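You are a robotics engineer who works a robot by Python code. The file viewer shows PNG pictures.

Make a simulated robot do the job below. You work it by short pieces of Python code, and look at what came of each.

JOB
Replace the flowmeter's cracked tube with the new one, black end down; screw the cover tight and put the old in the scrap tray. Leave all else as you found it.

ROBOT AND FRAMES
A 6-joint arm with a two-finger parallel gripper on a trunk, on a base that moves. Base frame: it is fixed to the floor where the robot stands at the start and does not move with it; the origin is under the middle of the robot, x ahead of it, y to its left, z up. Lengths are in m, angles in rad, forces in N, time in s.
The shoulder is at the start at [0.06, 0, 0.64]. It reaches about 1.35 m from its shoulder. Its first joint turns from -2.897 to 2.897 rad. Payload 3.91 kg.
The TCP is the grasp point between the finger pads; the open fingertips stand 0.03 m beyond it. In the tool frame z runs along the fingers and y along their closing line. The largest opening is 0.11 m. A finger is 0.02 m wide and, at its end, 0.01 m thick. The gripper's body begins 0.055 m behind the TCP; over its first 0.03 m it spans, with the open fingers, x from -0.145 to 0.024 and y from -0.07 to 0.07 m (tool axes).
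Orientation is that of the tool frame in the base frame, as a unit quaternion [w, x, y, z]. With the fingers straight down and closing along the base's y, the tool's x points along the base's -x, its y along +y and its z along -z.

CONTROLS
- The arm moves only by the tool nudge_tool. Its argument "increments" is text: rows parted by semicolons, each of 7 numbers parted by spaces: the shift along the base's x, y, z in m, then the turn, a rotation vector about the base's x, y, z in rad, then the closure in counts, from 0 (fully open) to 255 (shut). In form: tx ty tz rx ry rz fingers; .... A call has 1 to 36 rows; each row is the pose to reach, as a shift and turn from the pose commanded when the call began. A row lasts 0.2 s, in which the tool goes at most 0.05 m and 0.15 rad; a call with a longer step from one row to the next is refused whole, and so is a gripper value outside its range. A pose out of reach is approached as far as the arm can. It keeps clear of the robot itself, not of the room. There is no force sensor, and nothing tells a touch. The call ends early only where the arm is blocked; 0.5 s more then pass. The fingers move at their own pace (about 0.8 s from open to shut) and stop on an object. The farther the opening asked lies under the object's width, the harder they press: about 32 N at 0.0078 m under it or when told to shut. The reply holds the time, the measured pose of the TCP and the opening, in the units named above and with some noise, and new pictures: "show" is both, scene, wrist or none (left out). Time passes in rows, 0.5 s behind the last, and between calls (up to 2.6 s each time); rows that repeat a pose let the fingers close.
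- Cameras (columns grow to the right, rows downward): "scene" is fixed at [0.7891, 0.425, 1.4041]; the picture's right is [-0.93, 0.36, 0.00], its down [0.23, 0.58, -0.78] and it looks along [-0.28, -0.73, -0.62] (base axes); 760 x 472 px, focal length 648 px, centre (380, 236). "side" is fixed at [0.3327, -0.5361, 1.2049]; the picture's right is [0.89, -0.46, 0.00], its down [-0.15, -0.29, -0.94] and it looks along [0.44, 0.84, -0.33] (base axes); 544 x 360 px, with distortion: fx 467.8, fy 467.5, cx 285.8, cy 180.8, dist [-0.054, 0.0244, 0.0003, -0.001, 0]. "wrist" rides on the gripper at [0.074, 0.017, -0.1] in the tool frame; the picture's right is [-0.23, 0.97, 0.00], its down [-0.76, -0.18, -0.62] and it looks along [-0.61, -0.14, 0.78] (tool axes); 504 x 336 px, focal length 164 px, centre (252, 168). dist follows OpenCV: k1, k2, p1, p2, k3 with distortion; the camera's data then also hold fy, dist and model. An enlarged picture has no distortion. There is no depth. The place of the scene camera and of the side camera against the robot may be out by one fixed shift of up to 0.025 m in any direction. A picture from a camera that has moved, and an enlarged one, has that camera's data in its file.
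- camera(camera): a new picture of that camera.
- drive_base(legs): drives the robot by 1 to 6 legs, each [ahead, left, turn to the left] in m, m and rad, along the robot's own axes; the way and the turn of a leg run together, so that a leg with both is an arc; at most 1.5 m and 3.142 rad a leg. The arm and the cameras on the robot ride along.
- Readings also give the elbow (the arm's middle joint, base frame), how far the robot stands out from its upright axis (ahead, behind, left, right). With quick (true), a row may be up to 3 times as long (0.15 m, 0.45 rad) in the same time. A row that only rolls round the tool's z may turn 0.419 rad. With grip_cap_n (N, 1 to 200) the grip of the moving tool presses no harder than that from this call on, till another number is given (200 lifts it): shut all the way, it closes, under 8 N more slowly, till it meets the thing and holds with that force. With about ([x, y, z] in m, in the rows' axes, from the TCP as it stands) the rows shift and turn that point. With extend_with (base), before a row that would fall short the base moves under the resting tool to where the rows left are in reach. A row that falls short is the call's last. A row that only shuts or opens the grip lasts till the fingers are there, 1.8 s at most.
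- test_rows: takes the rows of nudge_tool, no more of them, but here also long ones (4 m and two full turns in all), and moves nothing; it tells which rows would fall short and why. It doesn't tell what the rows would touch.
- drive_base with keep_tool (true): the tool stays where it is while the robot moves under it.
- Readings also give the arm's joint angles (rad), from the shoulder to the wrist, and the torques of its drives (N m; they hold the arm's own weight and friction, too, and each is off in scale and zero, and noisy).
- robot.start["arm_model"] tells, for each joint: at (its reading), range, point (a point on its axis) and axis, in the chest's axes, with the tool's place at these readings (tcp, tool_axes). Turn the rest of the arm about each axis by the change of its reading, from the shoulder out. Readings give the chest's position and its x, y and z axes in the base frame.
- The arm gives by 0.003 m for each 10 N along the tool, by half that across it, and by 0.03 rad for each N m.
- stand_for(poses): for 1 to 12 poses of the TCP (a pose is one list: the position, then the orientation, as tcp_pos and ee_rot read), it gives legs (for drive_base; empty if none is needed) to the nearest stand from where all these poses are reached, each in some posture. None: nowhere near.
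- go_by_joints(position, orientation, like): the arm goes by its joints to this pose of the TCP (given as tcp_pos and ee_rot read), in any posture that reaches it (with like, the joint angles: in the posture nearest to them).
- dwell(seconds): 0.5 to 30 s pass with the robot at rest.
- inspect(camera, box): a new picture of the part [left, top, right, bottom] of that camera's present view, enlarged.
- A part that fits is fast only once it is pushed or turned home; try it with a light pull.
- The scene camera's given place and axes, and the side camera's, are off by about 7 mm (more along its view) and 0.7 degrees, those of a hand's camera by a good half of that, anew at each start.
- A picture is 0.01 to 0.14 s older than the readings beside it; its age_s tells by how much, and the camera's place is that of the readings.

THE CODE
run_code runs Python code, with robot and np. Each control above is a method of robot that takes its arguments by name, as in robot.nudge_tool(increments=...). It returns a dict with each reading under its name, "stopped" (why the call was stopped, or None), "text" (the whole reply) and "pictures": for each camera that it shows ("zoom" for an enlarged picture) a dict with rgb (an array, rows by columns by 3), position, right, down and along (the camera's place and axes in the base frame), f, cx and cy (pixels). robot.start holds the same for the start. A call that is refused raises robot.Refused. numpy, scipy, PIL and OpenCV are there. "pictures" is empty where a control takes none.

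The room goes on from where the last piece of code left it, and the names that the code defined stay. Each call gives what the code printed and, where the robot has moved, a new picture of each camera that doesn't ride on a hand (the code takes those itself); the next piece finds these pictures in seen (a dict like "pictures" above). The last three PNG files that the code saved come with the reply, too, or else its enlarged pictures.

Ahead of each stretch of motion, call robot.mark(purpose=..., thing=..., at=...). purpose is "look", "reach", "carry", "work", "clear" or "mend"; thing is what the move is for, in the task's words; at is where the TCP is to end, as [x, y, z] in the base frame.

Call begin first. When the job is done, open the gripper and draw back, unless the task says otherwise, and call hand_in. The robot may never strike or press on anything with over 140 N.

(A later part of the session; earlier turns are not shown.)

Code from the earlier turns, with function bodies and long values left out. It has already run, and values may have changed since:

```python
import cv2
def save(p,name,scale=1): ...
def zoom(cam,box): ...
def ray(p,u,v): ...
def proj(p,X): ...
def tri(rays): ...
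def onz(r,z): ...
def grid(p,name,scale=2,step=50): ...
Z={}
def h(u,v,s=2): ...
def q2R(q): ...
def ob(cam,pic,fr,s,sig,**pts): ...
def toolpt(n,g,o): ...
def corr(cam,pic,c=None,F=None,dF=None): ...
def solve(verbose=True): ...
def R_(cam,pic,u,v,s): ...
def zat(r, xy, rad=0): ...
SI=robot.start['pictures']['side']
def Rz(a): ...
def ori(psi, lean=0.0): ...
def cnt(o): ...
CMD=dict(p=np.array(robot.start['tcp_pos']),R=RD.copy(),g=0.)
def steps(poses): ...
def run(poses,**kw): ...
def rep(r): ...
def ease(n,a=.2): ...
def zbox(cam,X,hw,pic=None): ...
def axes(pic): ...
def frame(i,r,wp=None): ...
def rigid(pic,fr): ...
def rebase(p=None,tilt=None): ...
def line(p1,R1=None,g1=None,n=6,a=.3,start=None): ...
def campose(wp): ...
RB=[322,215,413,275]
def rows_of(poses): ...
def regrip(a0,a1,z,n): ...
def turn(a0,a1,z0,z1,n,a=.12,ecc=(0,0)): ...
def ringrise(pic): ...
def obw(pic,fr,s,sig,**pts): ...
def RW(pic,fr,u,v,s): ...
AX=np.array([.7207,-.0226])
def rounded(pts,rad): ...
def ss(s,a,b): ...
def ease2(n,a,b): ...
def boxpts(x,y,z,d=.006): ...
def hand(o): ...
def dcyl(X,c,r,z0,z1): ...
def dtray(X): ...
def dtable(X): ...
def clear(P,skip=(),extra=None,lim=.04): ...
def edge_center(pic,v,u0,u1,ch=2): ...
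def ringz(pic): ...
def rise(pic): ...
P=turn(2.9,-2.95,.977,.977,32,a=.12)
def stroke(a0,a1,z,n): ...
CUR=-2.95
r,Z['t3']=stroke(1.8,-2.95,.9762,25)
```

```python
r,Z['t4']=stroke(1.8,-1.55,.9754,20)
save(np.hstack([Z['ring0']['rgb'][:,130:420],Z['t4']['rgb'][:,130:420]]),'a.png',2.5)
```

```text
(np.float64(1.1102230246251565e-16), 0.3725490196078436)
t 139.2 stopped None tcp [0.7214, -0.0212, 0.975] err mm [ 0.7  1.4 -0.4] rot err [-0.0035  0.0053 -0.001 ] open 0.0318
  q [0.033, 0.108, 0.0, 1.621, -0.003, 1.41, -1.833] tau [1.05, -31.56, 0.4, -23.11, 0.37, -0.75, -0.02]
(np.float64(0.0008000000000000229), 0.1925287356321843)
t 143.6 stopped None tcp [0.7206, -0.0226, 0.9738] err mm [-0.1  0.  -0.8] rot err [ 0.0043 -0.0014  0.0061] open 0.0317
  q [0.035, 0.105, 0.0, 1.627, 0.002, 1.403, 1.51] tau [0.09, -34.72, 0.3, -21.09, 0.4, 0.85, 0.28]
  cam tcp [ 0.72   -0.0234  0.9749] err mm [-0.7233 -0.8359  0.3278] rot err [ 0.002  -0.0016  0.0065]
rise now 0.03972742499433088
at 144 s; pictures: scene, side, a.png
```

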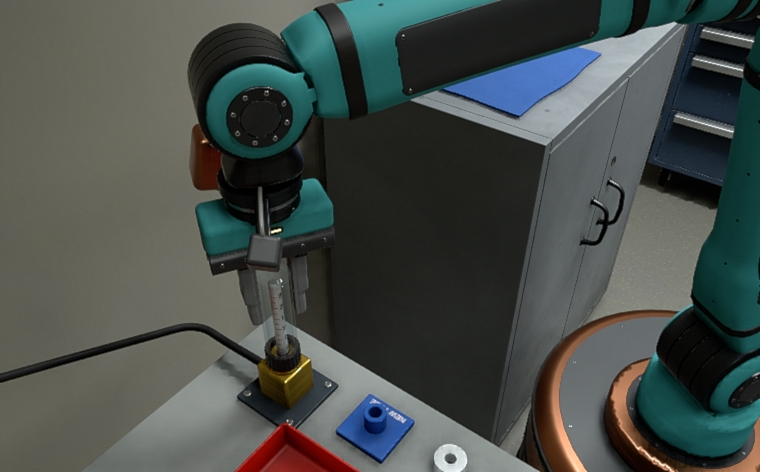

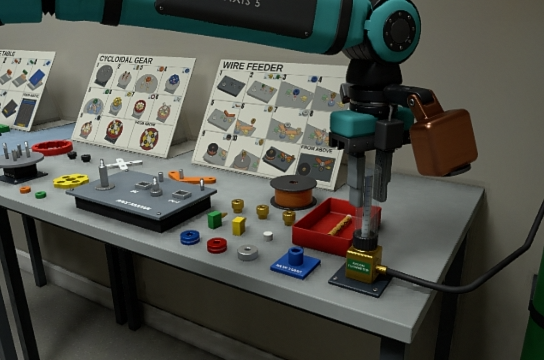

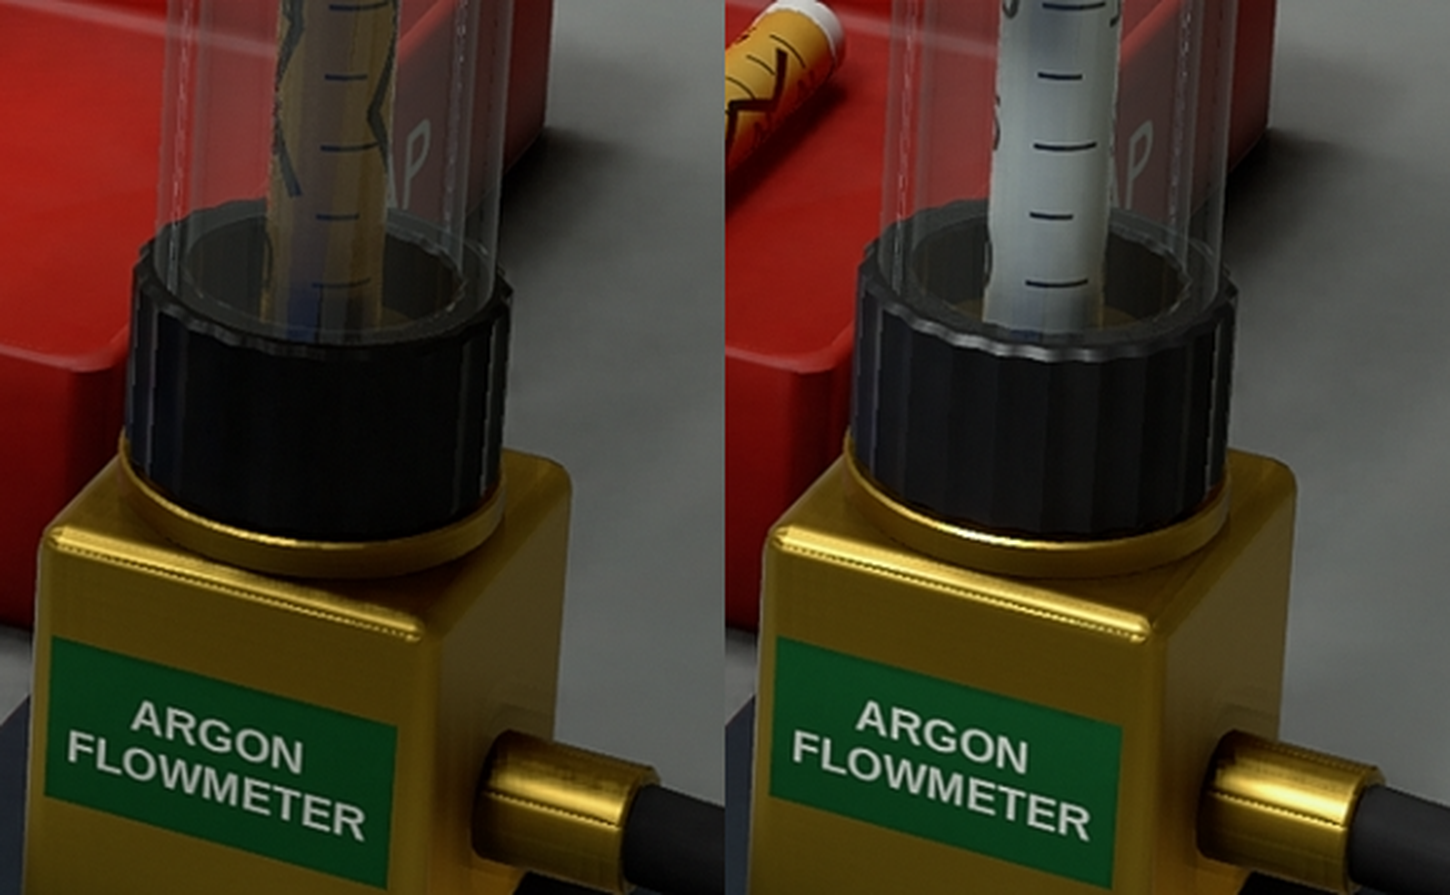

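```python
P=turn(-1.55,-1.8,.9746,.9746,5,a=.3)
r=run(P,show='wrist'); campose(r['pictures']['wrist'])
Z['t5']=zoom('side',RB); print('rise now',rise(Z['t5']))
save(np.hstack([Z[k]['rgb'][60:240,170:350] for k in ('t4','t5')]),'a.png',4)
```

```text
t 144.9 stopped None tcp [0.7209, -0.0218, 0.9746] err mm [0.2 0.8 0. ] rot err [0.     0.     0.0266] open 0.032
  q [0.035, 0.108, 0.0, 1.625, 0.0, 1.407, 1.74] tau [1.03, -31.47, 0.32, -20.92, 0.24, -0.1, 0.66]
  cam tcp [ 0.7213 -0.0234  0.9744] err mm [ 0.5577 -0.7852 -0.2086] rot err [0.002  0.0008 0.0302]
rise now -0.04141844036033653
at 145 s; pictures: scene, side, a.png
```

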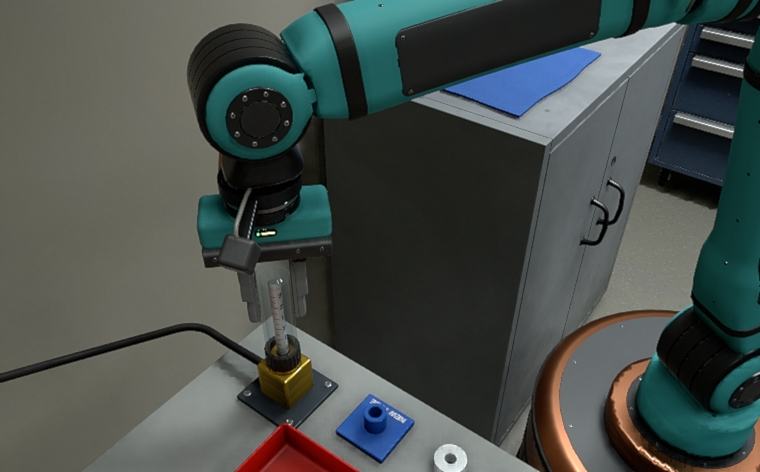

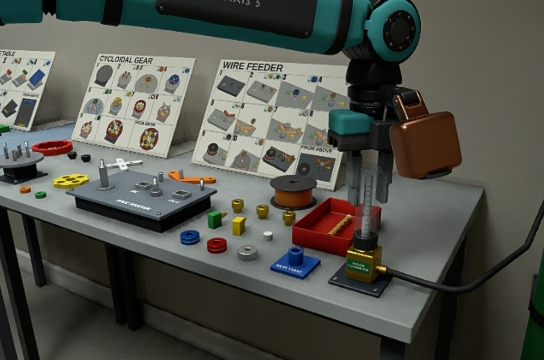

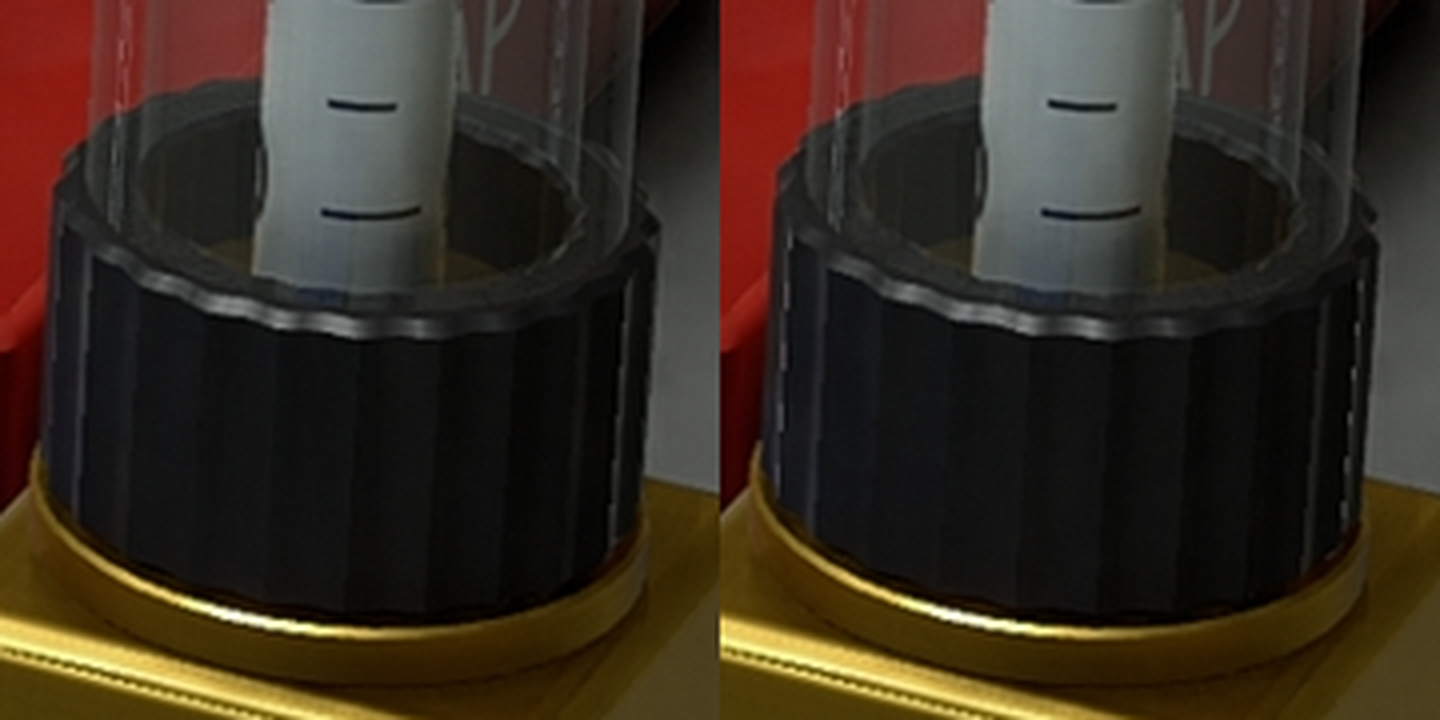

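```python
P=turn(-1.8,-1.95,.9746,.9746,4,a=.3)
r=run(P,show='wrist'); campose(r['pictures']['wrist'])
Z['t6']=zoom('side',RB); print('rise now',rise(Z['t6']))
save(np.hstack([Z[k]['rgb'][60:240,170:350] for k in ('t5','t6')]),'a.png',4)
```

```text
t 145.9 stopped None tcp [0.7207, -0.0234, 0.975] err mm [ 0.  -0.8  0.4] rot err [0.    0.    0.021] open 0.0321
  q [0.035, 0.108, 0.0, 1.623, 0.0, 1.407, 1.894] tau [0.09, -31.37, 0.39, -23.39, 0.45, -1.15, 0.57]
  cam tcp [ 0.7208 -0.024   0.9743] err mm [ 0.1238 -1.3566 -0.2703] rot err [0.002  0.0013 0.0234]
rise now -0.03579399041858407
at 146 s; pictures: scene, side, a.png
```

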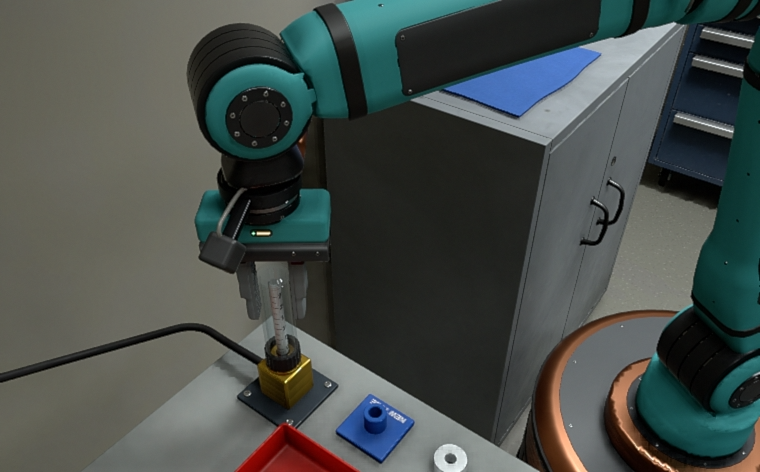

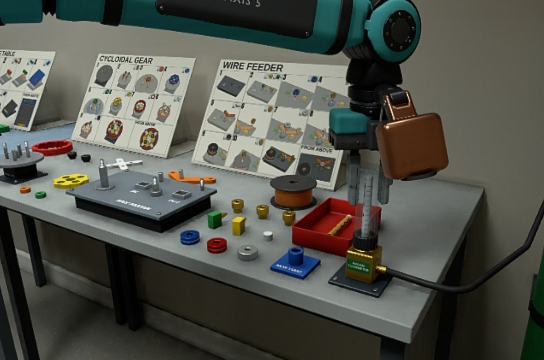

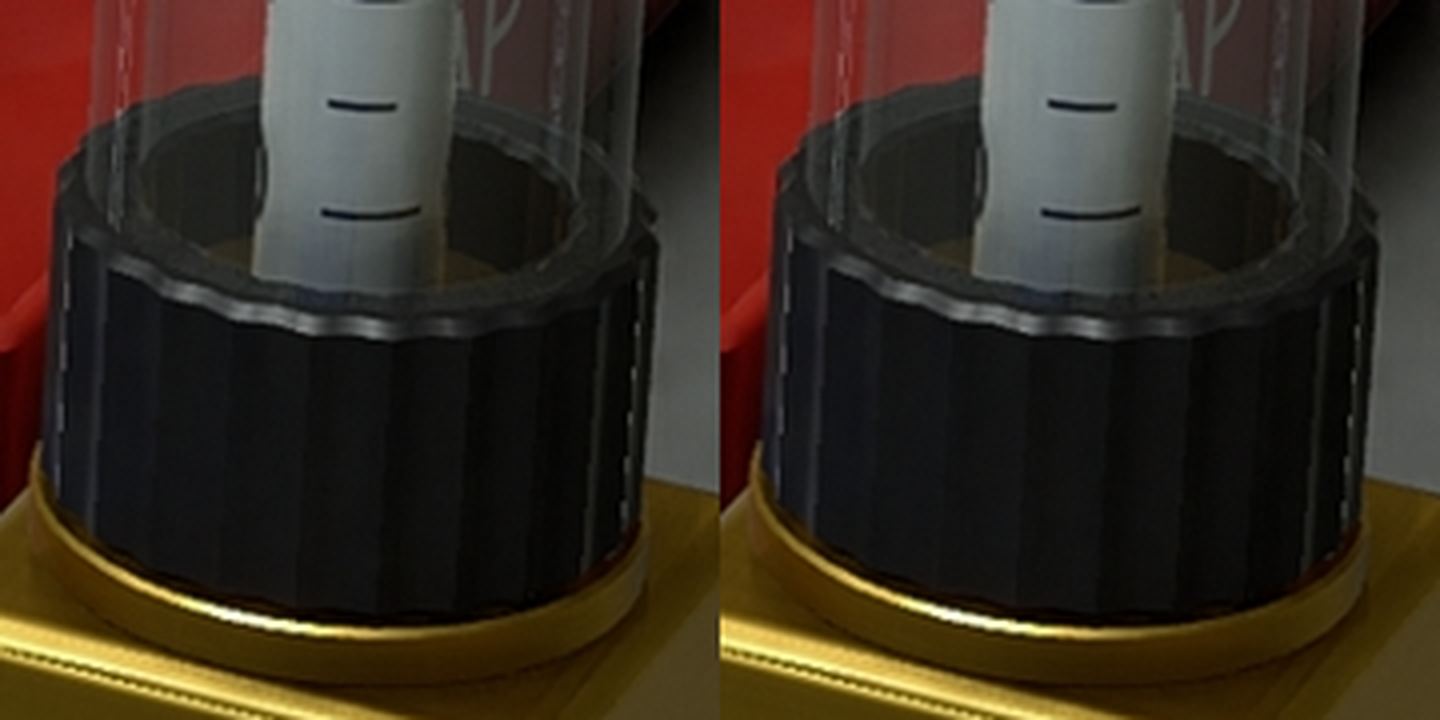

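```python
end=np.array([.63,-.04,1.11])
robot.mark(purpose='clear',thing='cover',at=[float(x) for x in end])
f,L=rounded([CMD['p'],[*AX,1.11],end],[(.06,.06)])
P=[(CMD['p'],CMD['R'],cnt(.06))]+[(f(s),CMD['R'],cnt(.06+.05*ss(s,0,.5))) for s in ease2(12,.3,.35)]
clear(P,skip=('cover','new'))
r=run(P,show='wrist'); WE=r['pictures']['wrist']
Z['t7']=zoom('side',RB); print('rise',rise(Z['t7']))
Z['e_d']=zoom('side',[170,155,430,320]); save(Z['e_d'],'a.png',2.5)
Z['e_s']=zoom('scene',[200,255,480,472]); save(Z['e_s'],'b.png',2)
save(np.hstack([Z[k]['rgb'][60:240,170:350] for k in ('t6','t7')]),'c.png',3)
d=np.abs(robot.camera(camera='side')['pictures']['side']['rgb'].astype(float)-SI['rgb']).mean(2)
d=cv2.GaussianBlur(d,(0,0),1); print('left part of the table, largest change',d[130:280,:265].max())
```

```text
[(('fing', 'old'), (0.024, 0))]
t 149.3 stopped None tcp [0.63, -0.0398, 1.1107] err mm [0.  0.2 0.7] rot err [0.0017 0.0011 0.0049] open 0.1093
  q [0.072, -0.033, 0.0, 1.534, 0.002, 1.639, 1.876] tau [1.26, -23.31, 0.27, -20.68, -0.02, -0.1, -0.03]
rise -0.03530467585743068
left part of the table, largest change 10.930781046946144
at 149 s; pictures: scene, side, a.png, b.png, c.png
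```

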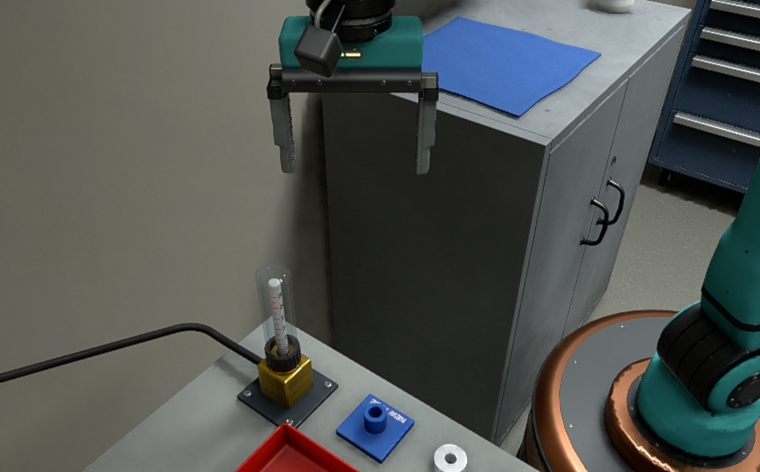

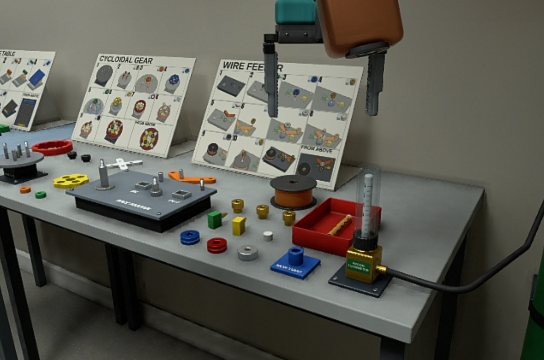

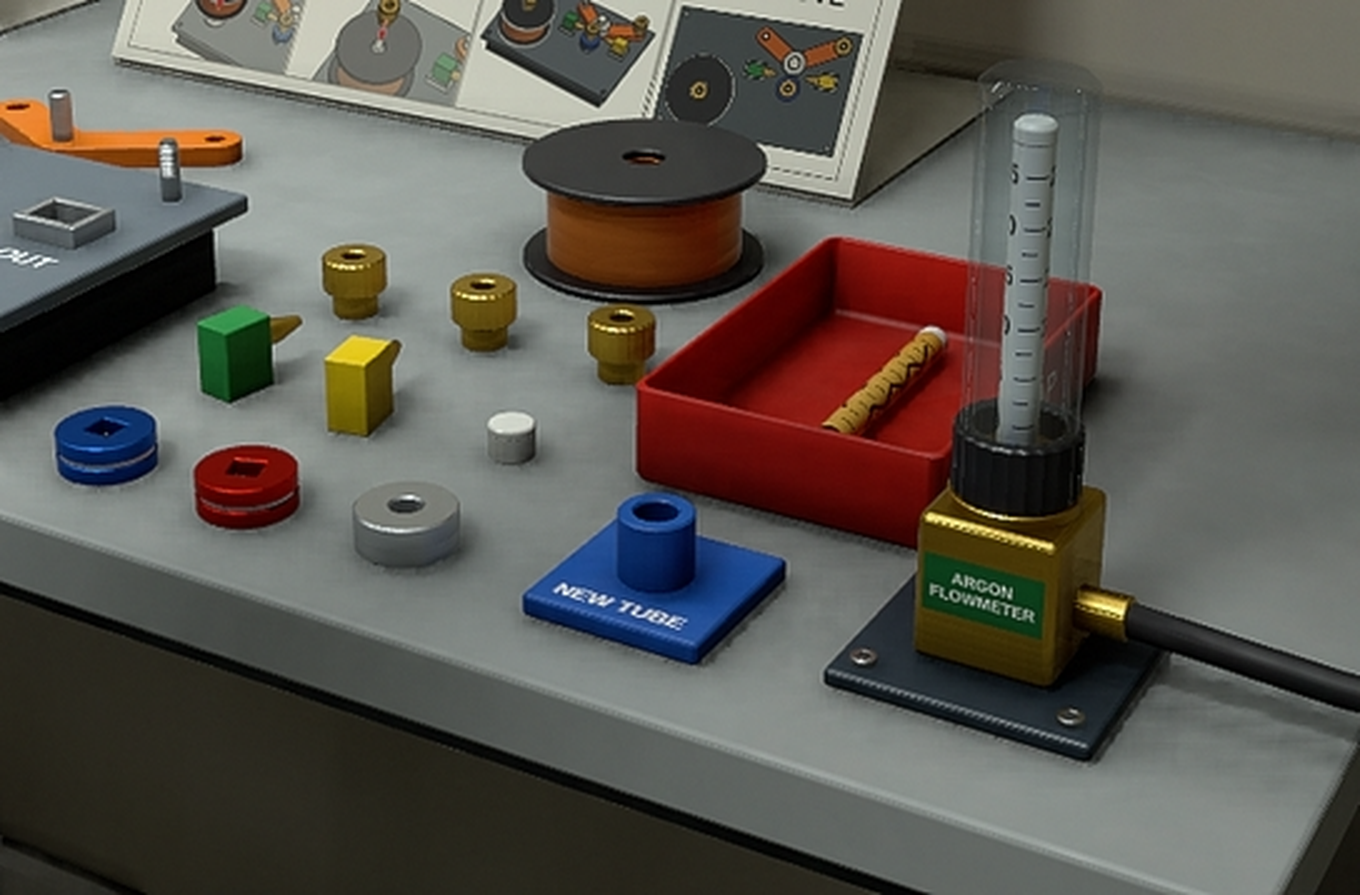

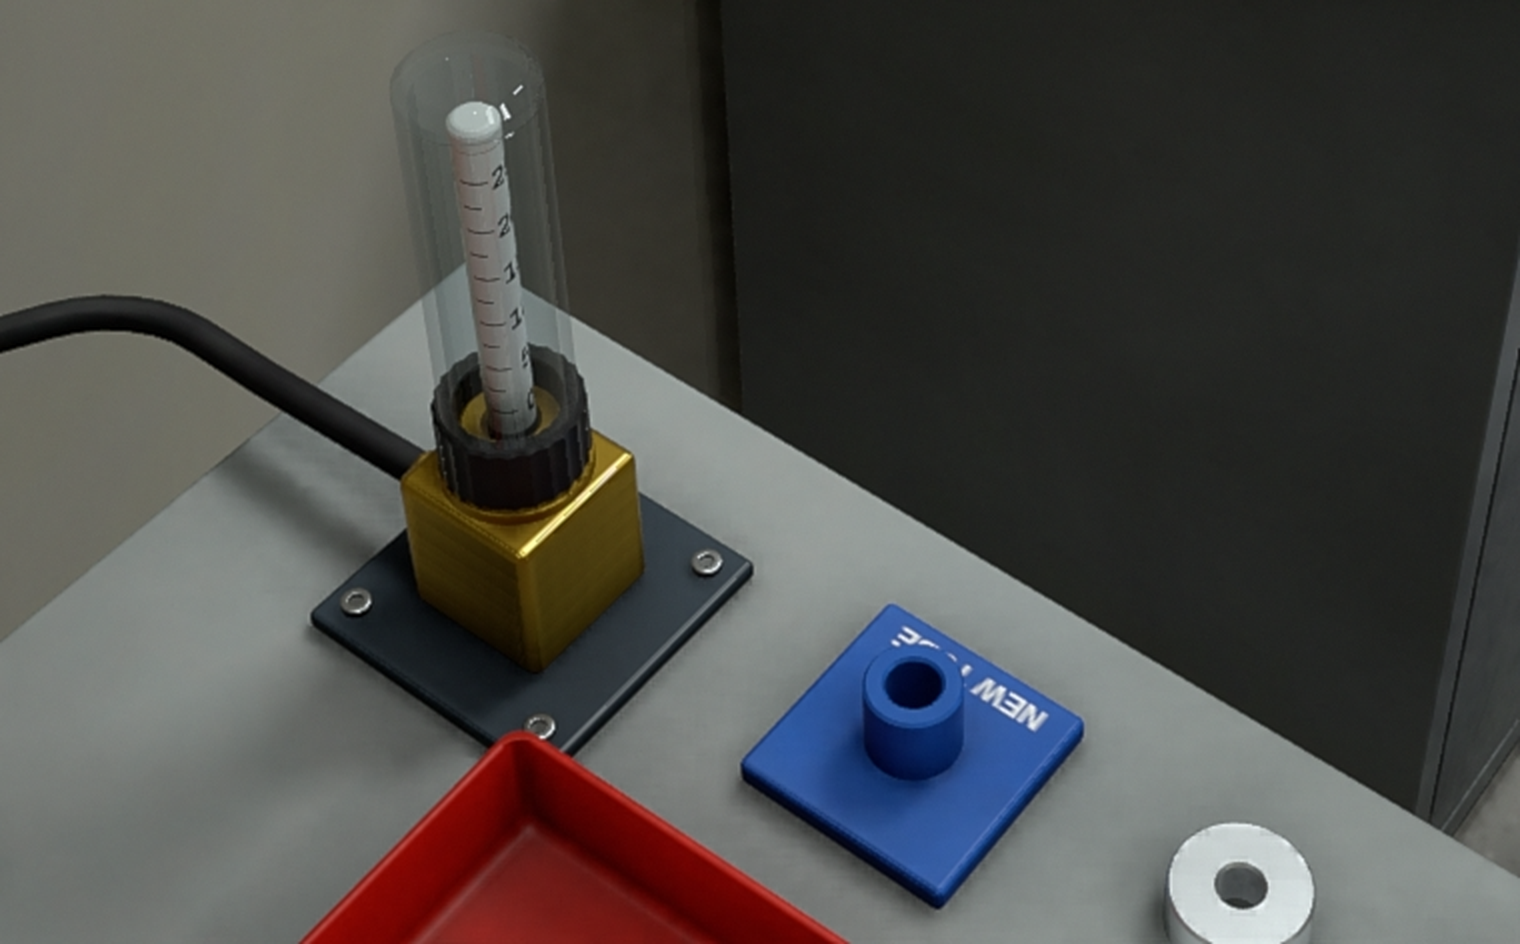

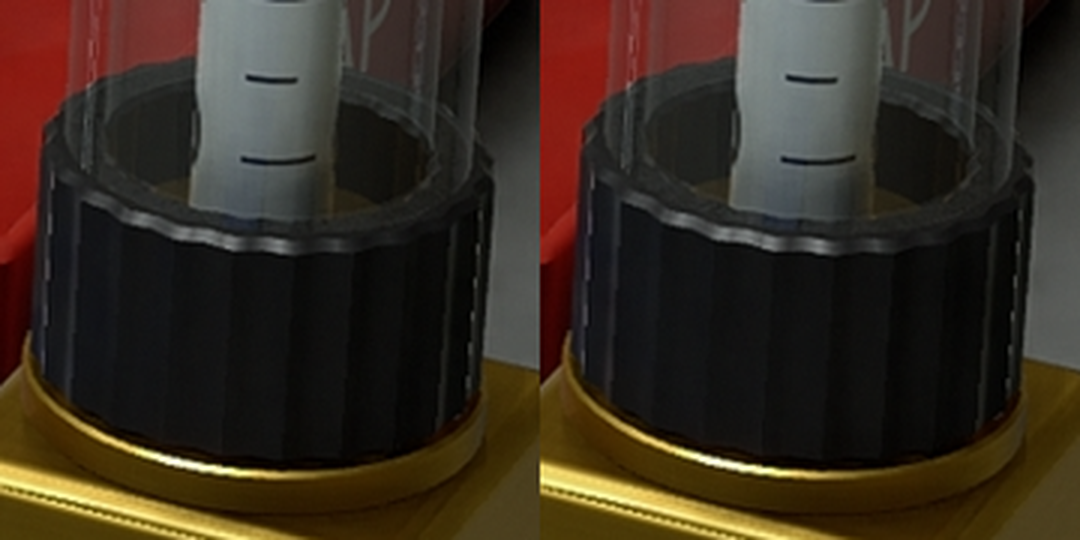

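Request:
hand_in()

```text
Handed in.
```

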